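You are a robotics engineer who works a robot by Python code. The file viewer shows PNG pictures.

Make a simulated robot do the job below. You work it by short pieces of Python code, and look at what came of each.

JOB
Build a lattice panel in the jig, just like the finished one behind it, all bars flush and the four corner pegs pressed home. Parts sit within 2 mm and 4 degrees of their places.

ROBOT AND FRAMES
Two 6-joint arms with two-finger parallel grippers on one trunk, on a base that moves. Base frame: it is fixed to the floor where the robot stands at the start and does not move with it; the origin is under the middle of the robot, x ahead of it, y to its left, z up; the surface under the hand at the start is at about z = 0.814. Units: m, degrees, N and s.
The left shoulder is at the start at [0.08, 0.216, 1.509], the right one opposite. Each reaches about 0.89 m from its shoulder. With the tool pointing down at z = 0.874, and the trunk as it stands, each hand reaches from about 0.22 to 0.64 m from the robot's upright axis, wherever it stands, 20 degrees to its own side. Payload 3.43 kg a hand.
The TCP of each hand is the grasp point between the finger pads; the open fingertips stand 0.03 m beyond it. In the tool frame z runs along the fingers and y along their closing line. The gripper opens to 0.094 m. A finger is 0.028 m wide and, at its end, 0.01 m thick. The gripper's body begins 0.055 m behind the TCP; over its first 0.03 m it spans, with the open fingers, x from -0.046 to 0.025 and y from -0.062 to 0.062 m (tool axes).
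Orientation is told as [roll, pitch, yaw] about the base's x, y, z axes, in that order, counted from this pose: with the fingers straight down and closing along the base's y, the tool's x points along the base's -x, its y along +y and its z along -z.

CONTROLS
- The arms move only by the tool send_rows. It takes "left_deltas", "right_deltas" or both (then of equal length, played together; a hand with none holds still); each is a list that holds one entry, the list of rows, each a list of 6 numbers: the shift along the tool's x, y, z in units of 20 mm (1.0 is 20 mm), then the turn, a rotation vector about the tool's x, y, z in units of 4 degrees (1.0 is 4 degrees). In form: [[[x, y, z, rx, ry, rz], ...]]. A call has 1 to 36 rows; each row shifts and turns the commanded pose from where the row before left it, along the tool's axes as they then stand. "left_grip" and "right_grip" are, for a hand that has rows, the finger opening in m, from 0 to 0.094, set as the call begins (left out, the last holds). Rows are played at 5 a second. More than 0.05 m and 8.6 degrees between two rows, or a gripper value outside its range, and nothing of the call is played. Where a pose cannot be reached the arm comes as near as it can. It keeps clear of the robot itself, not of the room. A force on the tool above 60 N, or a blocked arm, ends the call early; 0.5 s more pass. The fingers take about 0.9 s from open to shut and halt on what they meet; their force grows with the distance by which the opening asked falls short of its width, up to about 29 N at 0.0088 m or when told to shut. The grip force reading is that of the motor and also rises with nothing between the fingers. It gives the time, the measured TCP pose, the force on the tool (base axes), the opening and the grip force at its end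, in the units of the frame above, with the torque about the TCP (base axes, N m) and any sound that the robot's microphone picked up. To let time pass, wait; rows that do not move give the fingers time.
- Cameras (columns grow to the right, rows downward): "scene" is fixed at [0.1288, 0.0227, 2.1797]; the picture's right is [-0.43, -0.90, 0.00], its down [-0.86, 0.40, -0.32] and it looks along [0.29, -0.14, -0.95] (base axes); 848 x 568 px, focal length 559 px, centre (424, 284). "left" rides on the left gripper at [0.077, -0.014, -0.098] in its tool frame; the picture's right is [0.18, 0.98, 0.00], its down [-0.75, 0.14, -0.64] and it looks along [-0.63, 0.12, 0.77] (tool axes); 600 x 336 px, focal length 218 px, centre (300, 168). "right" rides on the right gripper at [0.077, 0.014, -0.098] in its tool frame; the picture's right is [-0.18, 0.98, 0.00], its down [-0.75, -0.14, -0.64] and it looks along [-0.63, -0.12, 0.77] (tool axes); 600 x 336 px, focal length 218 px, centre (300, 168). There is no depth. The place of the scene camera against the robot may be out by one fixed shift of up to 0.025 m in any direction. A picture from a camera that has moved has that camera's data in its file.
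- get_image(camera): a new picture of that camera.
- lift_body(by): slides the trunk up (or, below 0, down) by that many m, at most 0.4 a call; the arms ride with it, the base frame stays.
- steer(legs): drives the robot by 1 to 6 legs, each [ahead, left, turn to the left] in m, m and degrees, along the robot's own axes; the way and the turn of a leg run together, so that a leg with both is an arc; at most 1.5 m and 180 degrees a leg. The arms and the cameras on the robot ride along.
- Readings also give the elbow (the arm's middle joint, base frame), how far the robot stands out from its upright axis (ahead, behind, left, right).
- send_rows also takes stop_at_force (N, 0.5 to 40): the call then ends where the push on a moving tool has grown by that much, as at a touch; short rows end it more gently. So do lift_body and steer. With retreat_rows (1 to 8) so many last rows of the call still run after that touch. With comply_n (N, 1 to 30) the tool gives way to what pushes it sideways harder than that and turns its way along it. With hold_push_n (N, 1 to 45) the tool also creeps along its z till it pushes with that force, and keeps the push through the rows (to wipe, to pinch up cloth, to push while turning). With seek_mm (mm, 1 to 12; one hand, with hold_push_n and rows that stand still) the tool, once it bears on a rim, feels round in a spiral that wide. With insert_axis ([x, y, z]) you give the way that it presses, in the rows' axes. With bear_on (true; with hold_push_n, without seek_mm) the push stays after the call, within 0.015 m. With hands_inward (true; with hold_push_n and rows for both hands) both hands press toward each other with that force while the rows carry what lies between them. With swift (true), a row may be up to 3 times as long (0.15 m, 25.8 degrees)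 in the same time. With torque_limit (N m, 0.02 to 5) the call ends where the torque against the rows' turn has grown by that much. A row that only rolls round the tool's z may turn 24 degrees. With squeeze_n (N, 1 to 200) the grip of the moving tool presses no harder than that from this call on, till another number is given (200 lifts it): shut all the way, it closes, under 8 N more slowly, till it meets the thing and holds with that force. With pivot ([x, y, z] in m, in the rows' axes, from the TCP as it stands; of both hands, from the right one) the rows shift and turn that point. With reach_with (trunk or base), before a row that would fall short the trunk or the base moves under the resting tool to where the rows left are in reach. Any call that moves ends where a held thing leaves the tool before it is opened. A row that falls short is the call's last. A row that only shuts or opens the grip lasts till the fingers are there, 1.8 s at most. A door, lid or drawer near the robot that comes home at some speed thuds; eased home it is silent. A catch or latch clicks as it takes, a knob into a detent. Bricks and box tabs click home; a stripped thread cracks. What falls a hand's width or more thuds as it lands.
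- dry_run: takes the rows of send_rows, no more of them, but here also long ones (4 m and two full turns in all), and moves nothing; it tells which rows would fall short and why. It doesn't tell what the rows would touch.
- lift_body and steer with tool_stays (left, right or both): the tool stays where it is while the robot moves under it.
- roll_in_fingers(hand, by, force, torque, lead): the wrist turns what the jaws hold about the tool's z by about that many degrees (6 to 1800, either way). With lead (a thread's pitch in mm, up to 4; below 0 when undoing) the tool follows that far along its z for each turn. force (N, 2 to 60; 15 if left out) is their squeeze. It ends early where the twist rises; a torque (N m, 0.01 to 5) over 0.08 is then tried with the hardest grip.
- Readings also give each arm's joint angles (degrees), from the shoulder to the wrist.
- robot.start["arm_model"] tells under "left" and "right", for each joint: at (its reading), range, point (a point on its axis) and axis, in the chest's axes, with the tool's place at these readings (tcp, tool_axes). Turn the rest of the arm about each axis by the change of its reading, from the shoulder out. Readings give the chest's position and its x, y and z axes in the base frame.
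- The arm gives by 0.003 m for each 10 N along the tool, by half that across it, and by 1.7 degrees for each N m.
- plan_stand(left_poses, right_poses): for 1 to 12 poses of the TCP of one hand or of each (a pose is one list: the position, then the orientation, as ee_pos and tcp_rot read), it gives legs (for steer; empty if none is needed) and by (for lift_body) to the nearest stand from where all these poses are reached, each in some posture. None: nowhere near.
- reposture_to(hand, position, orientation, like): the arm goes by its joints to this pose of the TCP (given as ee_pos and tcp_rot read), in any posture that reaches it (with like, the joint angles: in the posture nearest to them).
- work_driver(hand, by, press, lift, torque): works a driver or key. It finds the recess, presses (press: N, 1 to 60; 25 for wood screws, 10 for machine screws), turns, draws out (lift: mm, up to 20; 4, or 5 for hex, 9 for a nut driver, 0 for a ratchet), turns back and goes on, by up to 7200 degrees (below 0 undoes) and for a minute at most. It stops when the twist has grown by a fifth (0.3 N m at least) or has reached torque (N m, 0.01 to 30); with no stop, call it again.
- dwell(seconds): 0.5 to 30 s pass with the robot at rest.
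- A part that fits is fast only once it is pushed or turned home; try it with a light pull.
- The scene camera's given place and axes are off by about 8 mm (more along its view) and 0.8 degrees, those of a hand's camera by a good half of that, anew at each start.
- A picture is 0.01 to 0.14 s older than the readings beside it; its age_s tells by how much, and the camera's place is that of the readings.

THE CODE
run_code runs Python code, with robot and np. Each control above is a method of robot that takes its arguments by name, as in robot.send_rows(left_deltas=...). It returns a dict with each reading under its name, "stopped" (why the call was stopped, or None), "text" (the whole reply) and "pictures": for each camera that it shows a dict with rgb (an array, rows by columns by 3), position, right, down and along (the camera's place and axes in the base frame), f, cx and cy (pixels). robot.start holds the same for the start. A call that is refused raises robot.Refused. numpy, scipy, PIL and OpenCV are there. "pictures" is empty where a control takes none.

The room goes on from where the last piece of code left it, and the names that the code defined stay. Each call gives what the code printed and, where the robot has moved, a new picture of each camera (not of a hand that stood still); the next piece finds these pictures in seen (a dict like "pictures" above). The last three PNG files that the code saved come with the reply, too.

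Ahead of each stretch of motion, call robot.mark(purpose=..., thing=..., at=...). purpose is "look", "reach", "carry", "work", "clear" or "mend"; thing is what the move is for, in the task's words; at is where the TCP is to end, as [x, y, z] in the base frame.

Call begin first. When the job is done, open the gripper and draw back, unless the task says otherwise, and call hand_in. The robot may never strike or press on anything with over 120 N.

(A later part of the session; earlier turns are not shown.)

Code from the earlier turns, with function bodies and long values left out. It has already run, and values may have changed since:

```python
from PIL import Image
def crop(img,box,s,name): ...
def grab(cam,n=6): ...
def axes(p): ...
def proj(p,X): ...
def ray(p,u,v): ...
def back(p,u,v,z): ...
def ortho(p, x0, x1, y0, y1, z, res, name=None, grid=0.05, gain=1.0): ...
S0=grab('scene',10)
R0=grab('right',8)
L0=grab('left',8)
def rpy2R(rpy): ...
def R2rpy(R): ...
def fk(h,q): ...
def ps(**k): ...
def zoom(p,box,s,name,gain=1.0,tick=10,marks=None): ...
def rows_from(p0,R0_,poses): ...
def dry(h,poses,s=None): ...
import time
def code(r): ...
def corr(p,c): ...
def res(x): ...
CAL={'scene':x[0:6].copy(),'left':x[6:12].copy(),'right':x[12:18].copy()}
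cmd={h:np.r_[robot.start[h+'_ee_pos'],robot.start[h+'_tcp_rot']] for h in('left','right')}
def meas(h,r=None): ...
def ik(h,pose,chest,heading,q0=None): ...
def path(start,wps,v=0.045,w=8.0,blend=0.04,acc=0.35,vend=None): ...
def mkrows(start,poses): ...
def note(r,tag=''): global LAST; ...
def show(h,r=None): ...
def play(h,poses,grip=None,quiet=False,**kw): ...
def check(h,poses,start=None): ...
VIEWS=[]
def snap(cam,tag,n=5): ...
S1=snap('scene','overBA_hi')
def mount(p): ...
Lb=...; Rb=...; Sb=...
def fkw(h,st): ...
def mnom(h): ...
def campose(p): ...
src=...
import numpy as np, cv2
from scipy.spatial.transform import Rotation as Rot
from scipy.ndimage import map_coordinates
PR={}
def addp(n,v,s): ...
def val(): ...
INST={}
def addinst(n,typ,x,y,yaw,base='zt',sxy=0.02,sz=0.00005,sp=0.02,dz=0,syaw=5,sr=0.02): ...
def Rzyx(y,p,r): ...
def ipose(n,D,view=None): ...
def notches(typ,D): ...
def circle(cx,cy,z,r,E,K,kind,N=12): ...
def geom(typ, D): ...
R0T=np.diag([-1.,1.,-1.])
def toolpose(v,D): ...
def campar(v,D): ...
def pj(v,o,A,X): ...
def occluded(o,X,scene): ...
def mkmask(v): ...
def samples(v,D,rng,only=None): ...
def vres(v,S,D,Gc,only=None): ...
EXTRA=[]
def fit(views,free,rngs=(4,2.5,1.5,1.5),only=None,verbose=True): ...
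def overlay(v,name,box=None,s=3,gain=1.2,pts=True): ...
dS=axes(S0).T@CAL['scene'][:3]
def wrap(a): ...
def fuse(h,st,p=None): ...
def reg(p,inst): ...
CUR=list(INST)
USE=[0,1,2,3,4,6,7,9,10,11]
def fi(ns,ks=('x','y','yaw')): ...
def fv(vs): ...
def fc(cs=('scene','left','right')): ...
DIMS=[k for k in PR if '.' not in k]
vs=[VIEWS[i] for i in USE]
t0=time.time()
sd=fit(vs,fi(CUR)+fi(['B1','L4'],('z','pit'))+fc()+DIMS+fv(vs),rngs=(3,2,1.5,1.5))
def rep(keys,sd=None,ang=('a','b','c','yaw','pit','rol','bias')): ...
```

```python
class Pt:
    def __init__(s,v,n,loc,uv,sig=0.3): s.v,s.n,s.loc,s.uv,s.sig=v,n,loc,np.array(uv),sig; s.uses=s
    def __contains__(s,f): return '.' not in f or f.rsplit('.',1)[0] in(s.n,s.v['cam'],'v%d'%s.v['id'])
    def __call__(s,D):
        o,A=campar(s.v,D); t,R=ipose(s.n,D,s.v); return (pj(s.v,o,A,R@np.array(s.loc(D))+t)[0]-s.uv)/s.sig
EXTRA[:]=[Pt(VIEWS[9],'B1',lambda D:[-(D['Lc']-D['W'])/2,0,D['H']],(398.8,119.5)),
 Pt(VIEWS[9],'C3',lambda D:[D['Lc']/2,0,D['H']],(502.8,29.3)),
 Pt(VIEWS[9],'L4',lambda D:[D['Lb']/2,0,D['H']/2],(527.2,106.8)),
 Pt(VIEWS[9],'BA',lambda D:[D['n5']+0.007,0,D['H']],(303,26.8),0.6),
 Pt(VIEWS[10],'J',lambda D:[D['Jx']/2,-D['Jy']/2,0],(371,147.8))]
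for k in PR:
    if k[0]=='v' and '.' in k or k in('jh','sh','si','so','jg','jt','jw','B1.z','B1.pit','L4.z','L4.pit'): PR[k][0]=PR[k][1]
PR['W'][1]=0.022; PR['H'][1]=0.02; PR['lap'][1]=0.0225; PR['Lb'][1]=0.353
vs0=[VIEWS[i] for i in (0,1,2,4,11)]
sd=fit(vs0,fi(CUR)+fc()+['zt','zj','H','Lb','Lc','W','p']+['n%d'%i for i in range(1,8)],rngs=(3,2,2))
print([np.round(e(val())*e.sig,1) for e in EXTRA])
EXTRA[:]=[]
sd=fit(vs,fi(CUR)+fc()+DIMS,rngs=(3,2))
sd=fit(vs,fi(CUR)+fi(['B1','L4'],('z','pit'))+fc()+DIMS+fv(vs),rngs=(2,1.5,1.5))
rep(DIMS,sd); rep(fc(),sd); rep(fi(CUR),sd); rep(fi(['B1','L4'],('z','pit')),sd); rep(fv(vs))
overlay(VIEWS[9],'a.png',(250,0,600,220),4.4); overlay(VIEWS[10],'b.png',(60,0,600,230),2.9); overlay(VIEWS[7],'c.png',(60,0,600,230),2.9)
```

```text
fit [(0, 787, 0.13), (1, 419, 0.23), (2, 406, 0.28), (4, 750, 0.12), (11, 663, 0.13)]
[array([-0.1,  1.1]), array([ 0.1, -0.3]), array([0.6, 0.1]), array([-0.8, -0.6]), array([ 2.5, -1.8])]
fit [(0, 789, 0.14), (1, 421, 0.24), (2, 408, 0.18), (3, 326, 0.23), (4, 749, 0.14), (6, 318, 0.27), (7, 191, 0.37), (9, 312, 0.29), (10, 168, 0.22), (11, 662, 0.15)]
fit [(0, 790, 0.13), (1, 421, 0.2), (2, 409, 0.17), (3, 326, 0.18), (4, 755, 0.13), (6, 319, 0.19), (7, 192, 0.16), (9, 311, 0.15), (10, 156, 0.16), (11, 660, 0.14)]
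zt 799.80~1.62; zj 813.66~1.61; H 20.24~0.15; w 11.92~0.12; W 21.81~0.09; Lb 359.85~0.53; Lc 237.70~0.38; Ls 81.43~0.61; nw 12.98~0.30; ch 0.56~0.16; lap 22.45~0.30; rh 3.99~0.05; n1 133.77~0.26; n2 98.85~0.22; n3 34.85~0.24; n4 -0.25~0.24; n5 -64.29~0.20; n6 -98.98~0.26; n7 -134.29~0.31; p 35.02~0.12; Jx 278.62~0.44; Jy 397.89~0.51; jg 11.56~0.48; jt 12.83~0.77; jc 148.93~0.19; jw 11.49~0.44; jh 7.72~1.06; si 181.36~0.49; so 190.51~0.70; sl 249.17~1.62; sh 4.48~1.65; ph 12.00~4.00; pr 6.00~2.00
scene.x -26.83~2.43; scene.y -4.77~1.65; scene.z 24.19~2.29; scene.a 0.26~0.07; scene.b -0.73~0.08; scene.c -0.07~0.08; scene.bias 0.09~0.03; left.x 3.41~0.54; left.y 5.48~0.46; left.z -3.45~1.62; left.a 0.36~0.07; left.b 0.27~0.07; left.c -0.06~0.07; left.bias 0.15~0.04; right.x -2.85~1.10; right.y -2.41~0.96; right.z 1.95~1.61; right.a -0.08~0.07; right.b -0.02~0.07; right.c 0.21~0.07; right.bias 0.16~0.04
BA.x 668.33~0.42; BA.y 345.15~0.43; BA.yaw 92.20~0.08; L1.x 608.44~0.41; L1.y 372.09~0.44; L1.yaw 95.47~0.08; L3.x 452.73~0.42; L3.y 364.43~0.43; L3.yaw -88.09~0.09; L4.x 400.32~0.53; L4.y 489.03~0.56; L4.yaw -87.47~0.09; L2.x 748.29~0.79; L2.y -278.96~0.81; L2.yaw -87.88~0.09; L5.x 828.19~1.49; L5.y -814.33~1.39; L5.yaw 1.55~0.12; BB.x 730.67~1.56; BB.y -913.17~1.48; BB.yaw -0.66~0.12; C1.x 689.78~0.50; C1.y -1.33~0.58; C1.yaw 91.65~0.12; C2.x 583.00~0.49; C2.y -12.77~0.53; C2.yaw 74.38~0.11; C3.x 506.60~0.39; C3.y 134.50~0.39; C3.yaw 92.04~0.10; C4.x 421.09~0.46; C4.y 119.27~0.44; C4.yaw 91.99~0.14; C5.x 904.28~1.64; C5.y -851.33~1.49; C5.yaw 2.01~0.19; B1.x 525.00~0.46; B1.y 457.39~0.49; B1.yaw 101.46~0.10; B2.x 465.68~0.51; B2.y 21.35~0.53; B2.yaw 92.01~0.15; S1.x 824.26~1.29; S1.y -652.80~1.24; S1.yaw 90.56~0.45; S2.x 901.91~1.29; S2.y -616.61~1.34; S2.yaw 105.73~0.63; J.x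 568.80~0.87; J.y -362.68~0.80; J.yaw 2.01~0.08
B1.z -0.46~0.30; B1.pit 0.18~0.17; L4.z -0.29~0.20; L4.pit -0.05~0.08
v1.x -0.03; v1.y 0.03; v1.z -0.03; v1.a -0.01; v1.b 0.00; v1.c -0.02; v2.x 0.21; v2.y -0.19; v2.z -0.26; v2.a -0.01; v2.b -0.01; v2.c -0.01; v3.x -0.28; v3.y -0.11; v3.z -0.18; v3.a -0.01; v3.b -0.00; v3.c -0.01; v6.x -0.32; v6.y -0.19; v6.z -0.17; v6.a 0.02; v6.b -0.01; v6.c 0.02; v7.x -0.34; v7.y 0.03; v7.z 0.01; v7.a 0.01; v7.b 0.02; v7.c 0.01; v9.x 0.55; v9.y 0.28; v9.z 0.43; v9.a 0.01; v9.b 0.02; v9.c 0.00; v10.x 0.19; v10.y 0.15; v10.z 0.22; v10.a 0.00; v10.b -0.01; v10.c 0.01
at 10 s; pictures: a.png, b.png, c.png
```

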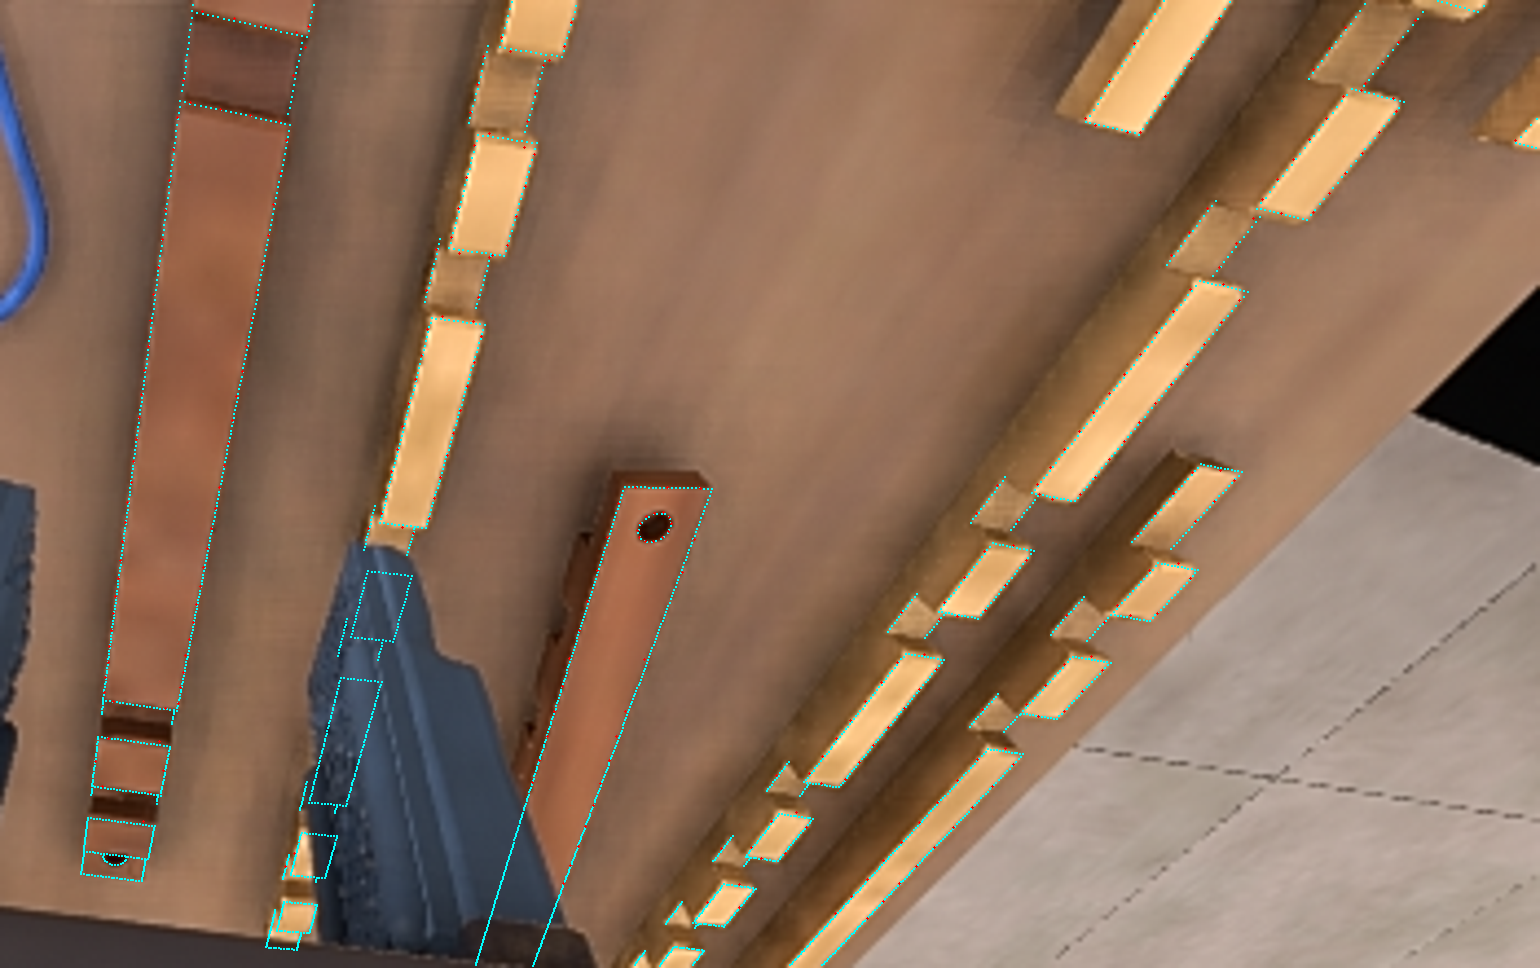

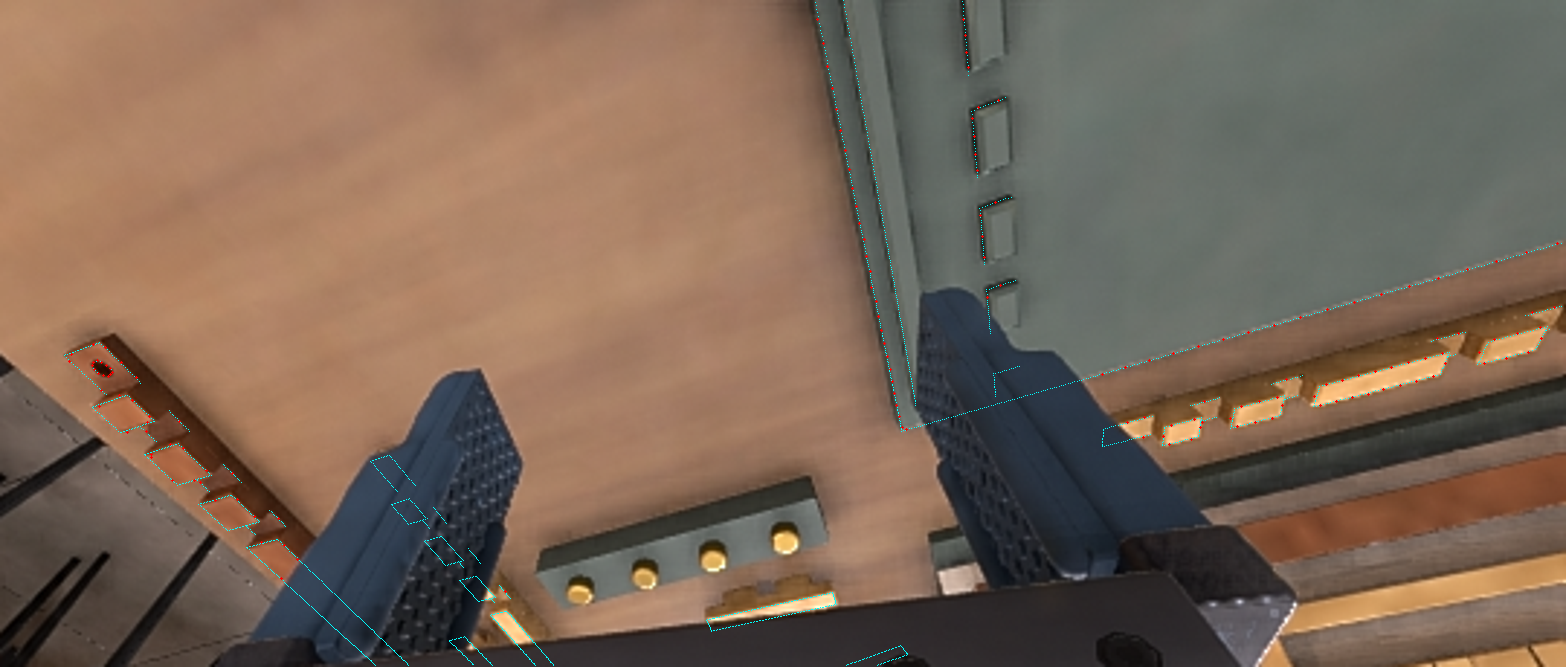

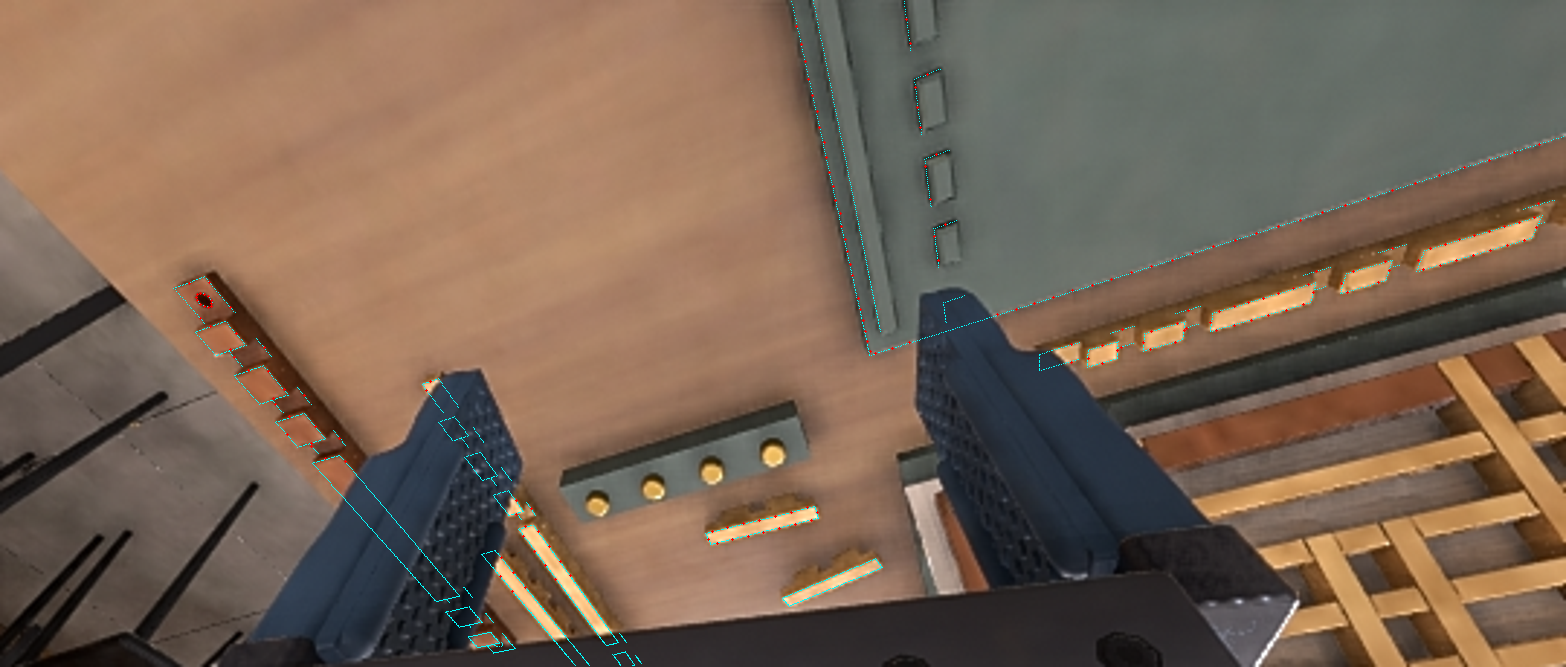

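```python
def multi(items,name,cols=2):
    ims=[]
    for (p,box,s,g) in items:
        zoom(p,box,s,'_t.png',g); ims.append(np.array(Image.open('_t.png')))
    h=max(i.shape[0] for i in ims); w=max(i.shape[1] for i in ims); rows=(len(ims)+cols-1)//cols
    out=np.zeros((rows*(h+4),cols*(w+4),3),np.uint8)
    for k,i in enumerate(ims): out[(k//cols)*(h+4):(k//cols)*(h+4)+i.shape[0],(k%cols)*(w+4):(k%cols)*(w+4)+i.shape[1]]=i
    Image.fromarray(out).save(name); import os; os.remove('_t.png')
multi([(L0,(180,90,240,160),8,1.6),(L0,(340,115,400,185),8,1.6),(R0,(200,115,260,185),8,1.6),(Lb,(215,95,275,165),8,1.6),(Lb,(305,110,365,180),8,1.6),(R0,(360,90,420,160),8,1.6)],'a.png',3)
def disc(p,u,v,r=11):
    g=p['f32'].mean(2); u,v=int(u),int(v); pa=g[v-r:v+r+1,u-r-2:u+r+3]
    bg=np.median(np.r_[pa[0],pa[-1],pa[:,0],pa[:,-1]]); lo=np.percentile(pa,8)
    m=(pa<(bg+lo)/2).astype(np.uint8); cs,_=cv2.findContours(m,cv2.RETR_EXTERNAL,cv2.CHAIN_APPROX_NONE)
    hull=cv2.convexHull(np.concatenate([c for c in cs if len(c)>6])); M=cv2.moments(hull)
    return np.array([M['m10']/M['m00']+u-r-2+.5,M['m01']/M['m00']+v-r+.5]),M['m00']
SCR={}
for p,pts in ((L0,[(152,218),(218,226),(363,241),(416,246)]),(Lb,[(152,218),(218,226),(363,241),(416,246)]),(R0,[(151,256),(210,250),(373,234),(449,226)]),(Rb,[(151,256),(210,250),(373,234),(449,226)])):
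    d=[disc(p,*q) for q in pts]; print(p['cam'],d); SCR.setdefault(p['cam'],[]).append([a[0] for a in d])
multi([(L0,(135,200,435,265),5,2.0),(R0,(135,205,470,270),4.5,2.0)],'b.png',1)
```

```text
left [(array([152.7145, 218.9841]), 193.5), (array([218.8155, 226.0309]), 178.0), (array([363.0356, 241.323 ]), 145.0), (array([416.2786, 247.1178]), 129.5)]
left [(array([152.7477, 218.9937]), 198.5), (array([218.8166, 226.0363]), 179.0), (array([363.0193, 241.3807]), 142.5), (array([416.2786, 247.1178]), 129.5)]
right [(array([151.1736, 256.3607]), 167.5), (array([210.4182, 250.438 ]), 185.5), (array([373.2844, 234.1674]), 236.5), (array([449.3581, 226.574 ]), 272.5)]
right [(array([151.1756, 256.3413]), 167.0), (array([210.4176, 250.457 ]), 186.0), (array([373.3627, 234.2136]), 238.0), (array([449.469 , 226.5403]), 269.0)]
at 10 s; pictures: a.png, b.png
```

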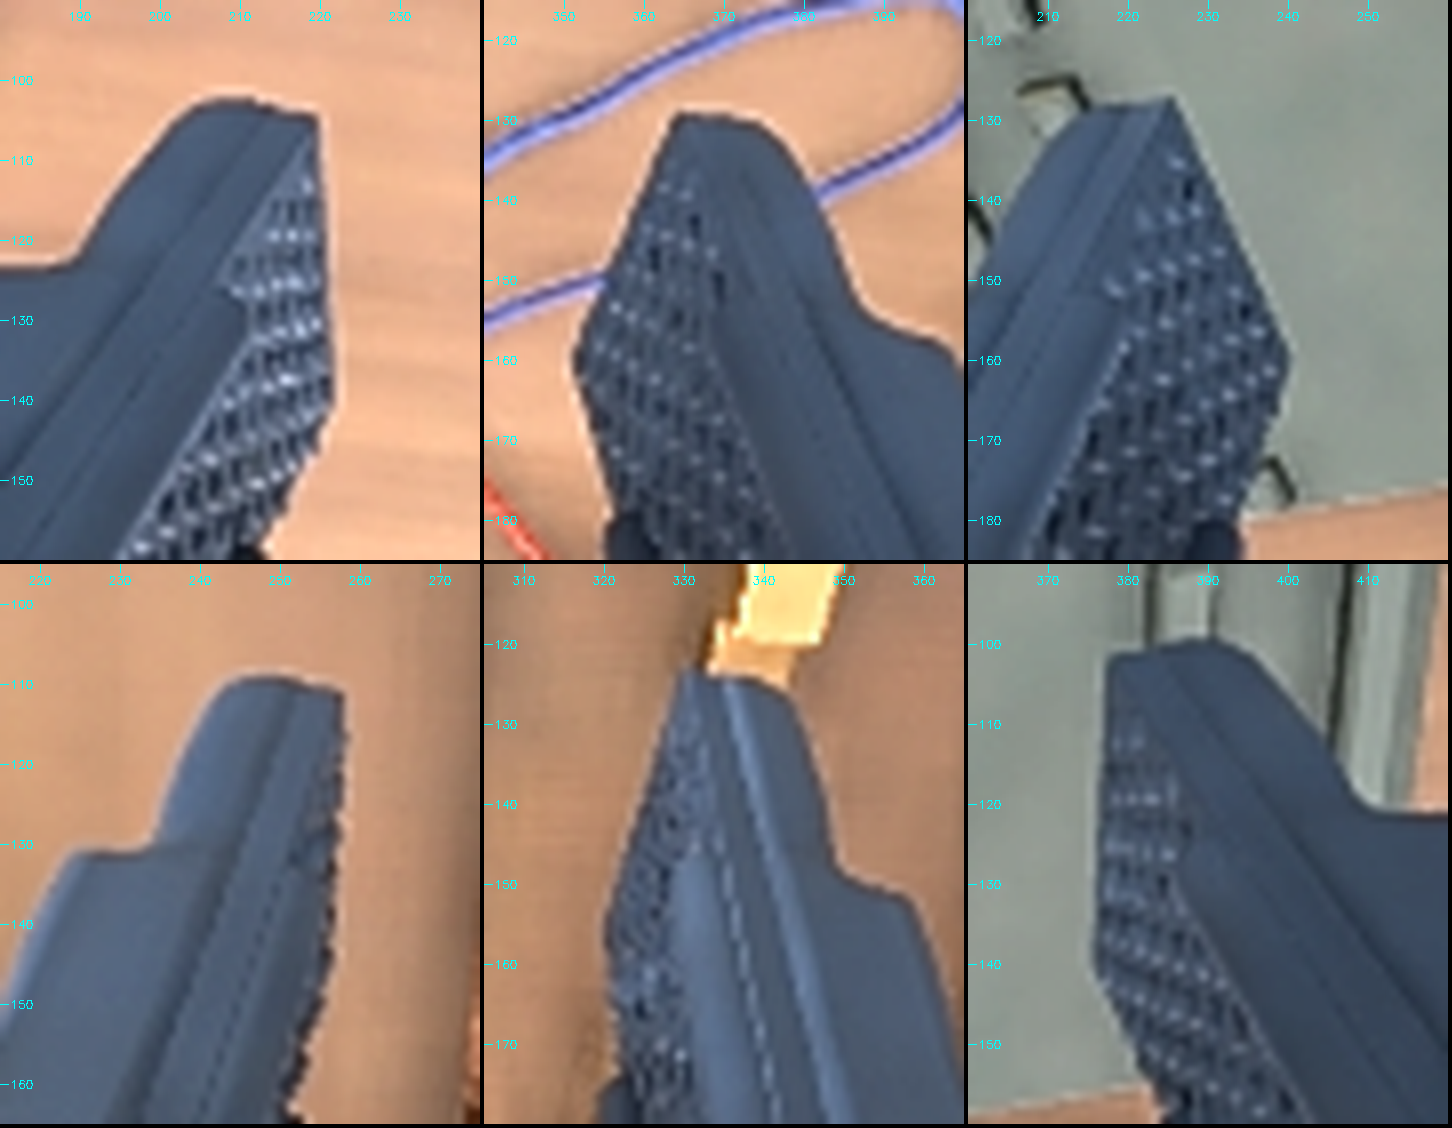

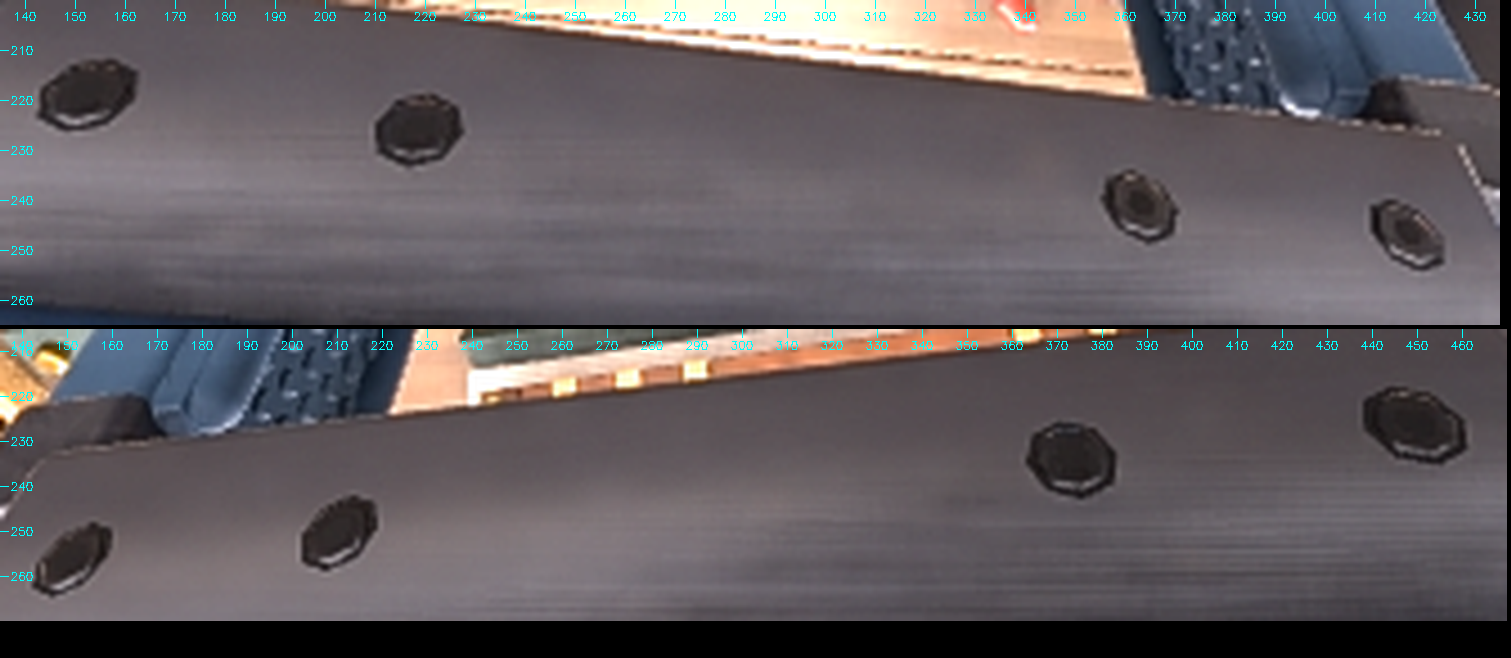

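```python
for n,v,s in [('fxa',0.012,0.004),('fxb',-0.012,0.004),('fz',0.03,0.0006),('fd',0,0.001),('gx',0.025,0.003),('gz',-0.06,0.01),('gy1',0.02,0.01),('gy2',0.036,0.01)]: addp(n,v,s)
GD=['fxa','fxb','fz','fd','gx','gz','gy1','gy2']
class Gp:
    def __init__(s,h,items): s.h=h; s.items=items; s.uses=set(GD)|{h+'.'+k for k in'xyzabc'}
    def __call__(s,D):
        c=s.h; t,M=mnom(c); o=t+np.array([D[c+'.'+k] for k in'xyz']); A=Rot.from_rotvec(np.radians([D[c+'.'+k] for k in'abc'])).as_matrix()@M
        return np.concatenate([(pj(L0,o,A,np.array(f(D)))[0]-uv)/sg for f,uv,sg in s.items])
def tip(side,near,w): return lambda D:[D['fxa'] if near else D['fxb'],side*(w/2+D['fd']),D['fz']]
def scr(i): return lambda D:[D['gx'],[-D['gy2'],-D['gy1'],D['gy1'],D['gy2']][i],D['gz']]
gl=[(tip(-1,1,.0943),(219.7,104.5),.4),(tip(-1,0,.0943),(221.9,140.6),.7),(tip(1,1,.0943),(364.1,129.3),.4),(tip(1,0,.0943),(351.0,160.2),.7),(tip(-1,1,.0457),(258.0,111.1),.4),(tip(1,1,.0457),(329.6,123.0),.4),(tip(1,0,.0457),(319.9,156.4),.7)]+[(scr(i),np.mean(SCR['left'],0)[i],.25) for i in range(4)]
gr=[(tip(-1,1,.0941),(225.6,127.3),.4),(tip(-1,0,.0941),(240.5,159.8),.7),(tip(1,1,.0941),(377.4,101.6),.4),(tip(1,0,.0941),(375.6,140.1),.7)]+[(scr(i),np.mean(SCR['right'],0)[i],.25) for i in range(4)]
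def sym(D): return (D['fxa']+D['fxb'])/0.002
sym.uses={'fxa','fxb'}
EXTRA[:]=[Gp('left',gl),Gp('right',gr),sym]
sd=fit([],GD,rngs=(1,1),verbose=False); rep(GD); print([np.round(e(val()),1) for e in EXTRA])
for k in ('B1.z','L4.z'): PR[k]=[0,0,5e-5]
for k in ('B1.pit','L4.pit'): PR[k]=[0,0,0.02]
PR['Lb'][1]=0.36; PR['Lc'][1]=0.238; PR['Jx'][1]=0.278; PR['Jy'][1]=0.398; PR['si'][1]=0.181; PR['so'][1]=0.19; PR['sl'][1]=0.25
for k in 'xyz':
    for c in('left','right'): PR[c+'.'+k][2]=0.004
sd=fit(vs,fi(CUR)+fc()+DIMS+GD+fv(vs),rngs=(2,1.5,1.5))
rep(GD,sd); print([np.round(e(val()),1) for e in EXTRA])
rep(DIMS,sd); rep(fc(),sd); rep(fi(['BA','L1','J']),sd); rep(fv(vs))
```

```text
fxa 12.84; fxb -14.83; fz 30.00; fd 1.19; gx 23.54; gz -64.90; gy1 21.78; gy2 39.68
[array([ 2.6,  0.6,  1.2,  0.3,  2.6, -0.7,  1.1, -0. ,  2.9,  0.3,  3.2,  0.7,  1.5, -1.2,  9. ,  2.2,  9.2,  2.1,  9.4,  2. ,  9.6,  1.6]), array([ 2. , -0. ,  1.1,  0.7,  1.4,  0.1,  0.8,  0.1,  5.7, -1.3,  5.3, -1.3,  5.4, -1.4,  5.6, -1.3]), np.float64(-1.0)]
fit [(0, 791, 0.13), (1, 421, 0.19), (2, 411, 0.16), (3, 326, 0.18), (4, 755, 0.13), (6, 319, 0.19), (7, 193, 0.17), (9, 311, 0.16), (10, 175, 0.17), (11, 660, 0.14)]
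fxa 13.28~0.50; fxb -14.24~0.65; fz 29.92~0.57; fd 0.95~0.26; gx 23.81~0.70; gz -64.31~0.85; gy1 21.69~0.24; gy2 39.52~0.44
[array([-0.1,  0.1, -0.3,  0.1,  0.2, -0.8, -0.1, -0.1,  0.8, -0.1,  0.4,  0.4,  0. , -1.3,  0. , -0.1,  0.1,  0. , -0.1,  0.3, -0. ,  0. ]), array([ 0. ,  0.1,  0.1,  0.8,  0. ,  0.4,  0.1,  0.2,  0.1, -0.2, -0.2, -0.2,  0. , -0.1,  0.1,  0.1]), np.float64(-0.5)]
zt 799.30~0.98; zj 813.11~0.98; H 20.23~0.14; w 11.91~0.12; W 21.80~0.09; Lb 359.69~0.33; Lc 237.53~0.25; Ls 81.38~0.60; nw 12.98~0.30; ch 0.56~0.16; lap 22.46~0.29; rh 3.98~0.05; n1 133.71~0.20; n2 98.80~0.19; n3 34.81~0.24; n4 -0.29~0.24; n5 -64.34~0.18; n6 -99.00~0.22; n7 -134.25~0.27; p 35.01~0.11; Jx 278.52~0.32; Jy 397.75~0.32; jg 11.59~0.47; jt 12.84~0.77; jc 148.86~0.13; jw 11.44~0.43; jh 7.49~1.05; si 180.63~0.35; so 191.79~0.30; sl 250.34~2.10; sh 7.16~1.13; ph 12.00~4.00; pr 6.00~2.00
scene.x -27.30~1.93; scene.y -5.01~1.25; scene.z 22.90~1.27; scene.a 0.25~0.07; scene.b -0.71~0.06; scene.c -0.03~0.04; scene.bias 0.09~0.03; left.x 3.59~0.42; left.y 6.15~0.13; left.z -2.85~0.91; left.a 0.38~0.05; left.b 0.25~0.05; left.c -0.02~0.04; left.bias 0.15~0.04; right.x -2.78~0.40; right.y -2.16~0.16; right.z 2.76~0.89; right.a -0.06~0.05; right.b -0.06~0.05; right.c 0.23~0.03; right.bias 0.16~0.04
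BA.x 667.71~0.24; BA.y 345.29~0.39; BA.yaw 92.25~0.05; L1.x 607.81~0.24; L1.y 372.14~0.40; L1.yaw 95.52~0.05; J.x 568.78~0.42; J.y -362.36~0.24; J.yaw 2.04~0.05
v1.x -0.27; v1.y -0.31; v1.z -0.24; v1.a -0.02; v1.b 0.02; v1.c -0.03; v2.x 0.15; v2.y -0.33; v2.z -0.20; v2.a -0.02; v2.b 0.00; v2.c -0.01; v3.x -0.19; v3.y -0.00; v3.z -0.16; v3.a -0.00; v3.b 0.00; v3.c -0.01; v6.x -0.24; v6.y -0.09; v6.z -0.15; v6.a 0.03; v6.b -0.01; v6.c 0.02; v7.x -0.33; v7.y 0.05; v7.z 0.02; v7.a 0.02; v7.b 0.02; v7.c 0.01; v9.x 0.65; v9.y 0.44; v9.z 0.47; v9.a 0.02; v9.b 0.02; v9.c 0.00; v10.x 0.22; v10.y 0.23; v10.z 0.29; v10.a -0.00; v10.b -0.01; v10.c 0.01
at 10 s; pictures: none, as the robot has not moved
```

```python
D=val()
t_,M_=mnom('left'); o_=t_+np.array([D['left.'+k] for k in'xyz']); A_=Rot.from_rotvec(np.radians([D['left.'+k] for k in'abc'])).as_matrix()@M_
for uv in [(204,103.3),(189.5,123),(176,123.5),(140,165)]:
    d=np.array([(uv[0]-300)/218.3,(uv[1]-168)/218.3,1])@A_; X=o_+d*(0.0133-o_[0])/d[0]; print('finger outline: thick %.1f, from tip %.1f'%((-X[1]-0.04715)*1000,(0.03-X[2])*1000))
def tp(v):
    T,Q=toolpose(v,val()); e=Rot.from_matrix(Q).as_euler('xyz',degrees=True); e[2]=v['tool'][5]+wrap(e[2]-v['tool'][5]); return np.r_[T,e]
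def ip(n):
    D=val(); t,R=ipose(n,D); return t,D[n+'.yaw']
def P6(x,y,z,yaw): return np.array([x,y,z,0,0,yaw],float)
cmd['left']=tp(Lb); cmd['right']=tp(Rb); print(cmd)
ZT=0.800; ZJ=0.814
t,yw=ip('BA'); g=P6(t[0],t[1],ZT+0.038,yw)
robot.mark(purpose='reach',thing='dark long frame bar (left)',at=g[:3].tolist())
pp=path(cmd['left'],[g+[0,0,0.05,0,0,0],g],v=0.03)
r=play('left',pp,grip=0.046)
def look(h,tag,inst=None,n=4):
    p=snap(h,tag,n); reg(p,CUR if inst is None else inst); return p
v=look('left','BA_pre'); print(v['tool'])
sd=fit([v],fv([v]),rngs=(5,3,1.5)); print(tp(v),(tp(v)-g)[:3]*1000)
overlay(v,'a.png',(100,0,600,230),3)
```

```text
finger outline: thick 9.9, from tip 2.0
finger outline: thick 9.3, from tip 26.8
finger outline: thick 15.1, from tip 29.2
finger outline: thick 14.8, from tip 63.3
{'left': array([ 0.667 ,  0.3411,  0.9396,  0.0424, -0.0207, 92.0764]), 'right': array([ 0.5811, -0.6185,  0.9797, -0.0144, -0.0292, -8.0979])}
left t 12.2 stop None pose [ 0.6667  0.3443  0.8372  0.      0.     92.1   ] err mm/deg [-1.01 -0.99 -0.8   0.    0.   -0.15] F [1.5, -0.2, 0.2] T [0.03, -0.02, 0.01] w 0.0457 gf 0.0 q [48.4, 42.1, 0.0, 28.0, 0.0, -70.2, 51.7] chest [0.1339, -0.2174, 1.4287]
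    left joints allow a turn about the tool's z of : [220.0, -120.0]
[ 0.6672  0.3447  0.8374  0.0674  0.023  92.0381]
fit [(12, 281, 0.24)]
[ 0.6675  0.3459  0.838   0.1375 -0.0137 92.0779] [-0.1883  0.6166 -0.0314]
at 12 s; pictures: scene, left, a.png
```

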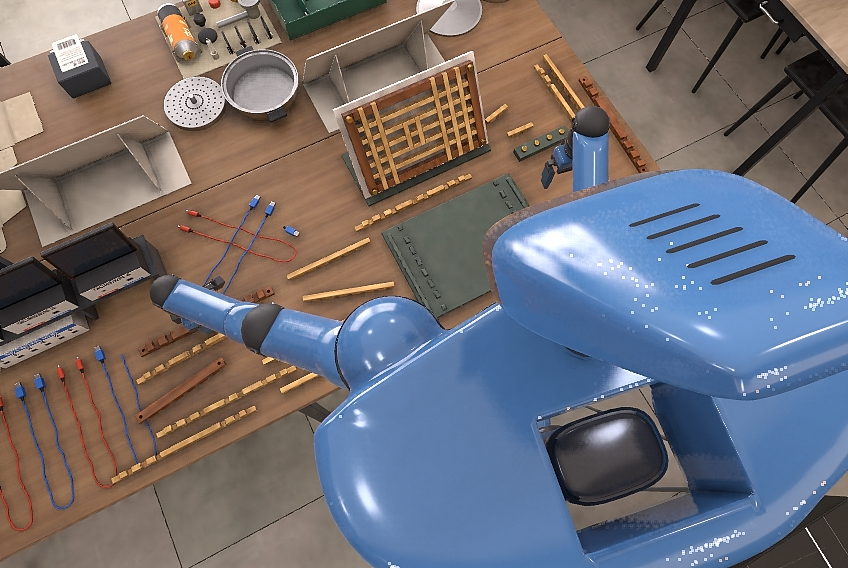

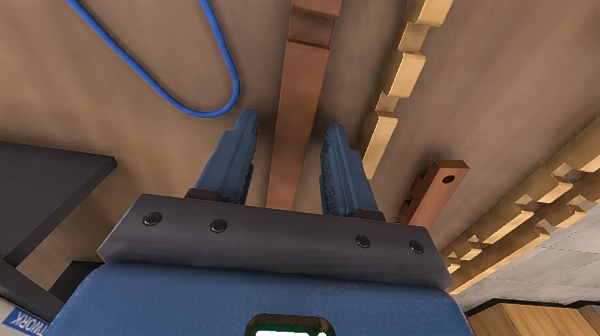

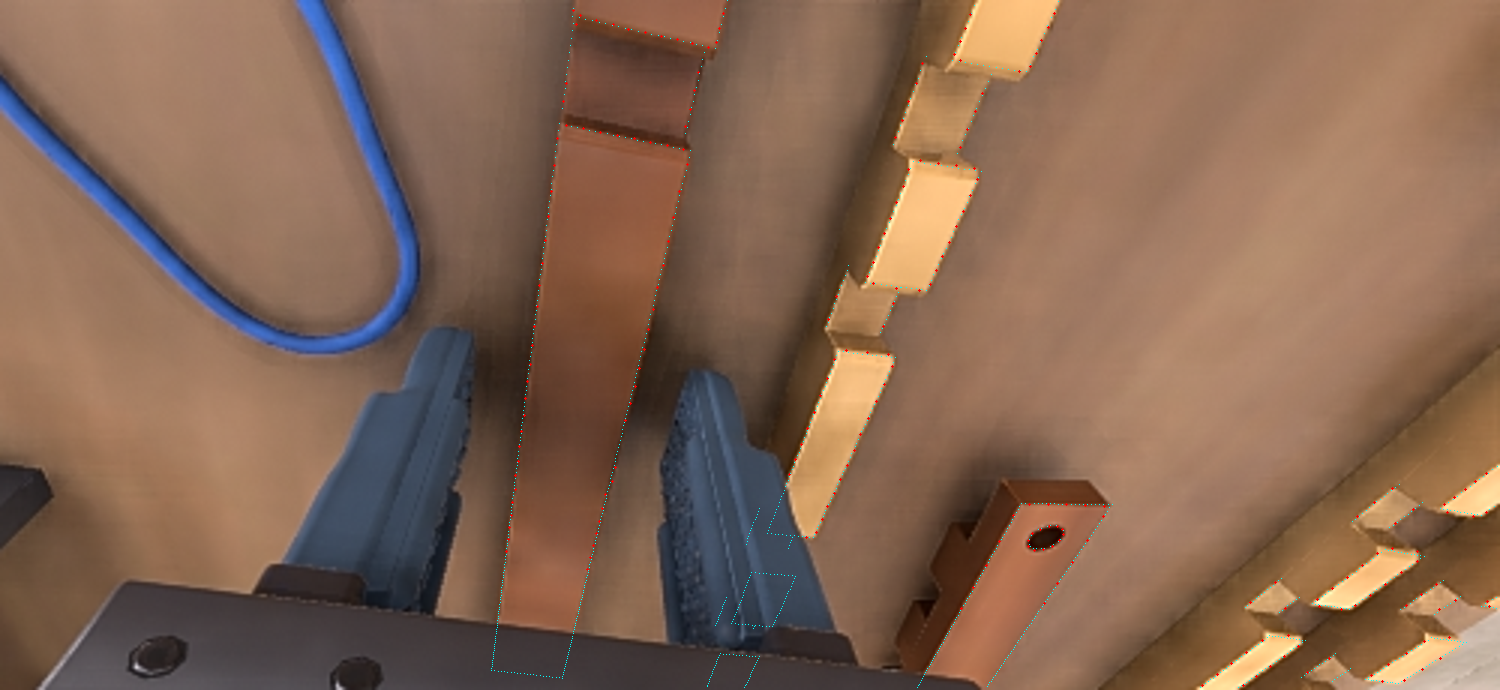

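```python
vs.append(v)
sd=fit(vs,fi(CUR)+fc()+DIMS+GD+fv(vs),rngs=(1.5,1.5))
rep(DIMS,sd); rep(fc(),sd); rep(fi(['BA','L1','J']),sd); rep(fv(vs[-2:]))
zoom(v,(270,0,350,70),14,'a.png',1.5)
zoom(v,(360,0,600,220),5,'b.png',1.2)
def grip(h,w,**kw):
    r=robot.send_rows(**{h+'_deltas':[[[0,0,0,0,0,0]]],h+'_grip':float(w)},**kw); note(r,h); show(h); return r
r=grip('left',0.0)
```

```text
fit [(0, 789, 0.13), (1, 421, 0.19), (2, 411, 0.16), (3, 326, 0.17), (4, 753, 0.13), (6, 319, 0.18), (7, 193, 0.16), (9, 309, 0.14), (10, 175, 0.17), (11, 661, 0.14), (12, 280, 0.23)]
zt 799.15~0.96; zj 813.06~0.97; H 20.28~0.11; w 11.91~0.07; W 21.75~0.07; Lb 359.65~0.31; Lc 237.44~0.24; Ls 81.38~0.59; nw 12.98~0.30; ch 0.52~0.15; lap 22.54~0.29; rh 4.01~0.04; n1 133.68~0.20; n2 98.80~0.19; n3 34.82~0.22; n4 -0.26~0.22; n5 -64.38~0.16; n6 -99.17~0.19; n7 -134.24~0.27; p 35.01~0.11; Jx 278.47~0.31; Jy 397.72~0.31; jg 11.63~0.47; jt 12.85~0.76; jc 148.85~0.13; jw 11.42~0.43; jh 7.43~1.05; si 180.62~0.35; so 191.76~0.30; sl 250.34~2.10; sh 7.15~1.13; ph 12.00~4.00; pr 6.00~2.00
scene.x -27.17~1.91; scene.y -5.11~1.25; scene.z 22.68~1.26; scene.a 0.25~0.07; scene.b -0.71~0.06; scene.c -0.01~0.03; scene.bias 0.09~0.02; left.x 3.31~0.38; left.y 6.07~0.12; left.z -2.84~0.91; left.a 0.36~0.04; left.b 0.21~0.04; left.c -0.01~0.03; left.bias 0.16~0.03; right.x -3.06~0.37; right.y -2.13~0.16; right.z 2.78~0.89; right.a -0.07~0.05; right.b -0.07~0.05; right.c 0.24~0.03; right.bias 0.16~0.03
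BA.x 667.61~0.21; BA.y 345.15~0.37; BA.yaw 92.28~0.05; L1.x 607.72~0.21; L1.y 371.96~0.38; L1.yaw 95.53~0.05; J.x 568.91~0.41; J.y -362.40~0.24; J.yaw 2.06~0.05
v12.x 0.28; v12.y 0.79; v12.z 0.50; v12.a 0.04; v12.b 0.05; v12.c 0.02
left t 13.1 stop None pose [ 0.6668  0.3443  0.8376  0.      0.     92.1   ] err mm/deg [-0.91 -0.99 -0.4   0.    0.   -0.15] F [0.1, 0.4, 1.6] T [0.02, 0.02, 0.05] w 0.0214 gf 29.3 q [48.4, 42.2, 0.0, 27.9, -0.1, -70.2, 51.8] chest [0.1337, -0.2176, 1.4287]
    left_mean force : [0.03, 0.06, 0.93]
    right_mean force : [0.1, 0.12, -0.27]
    left joints allow a turn about the tool's z of : [220.0, -120.0]
at 13 s; pictures: scene, left, a.png, b.png
```

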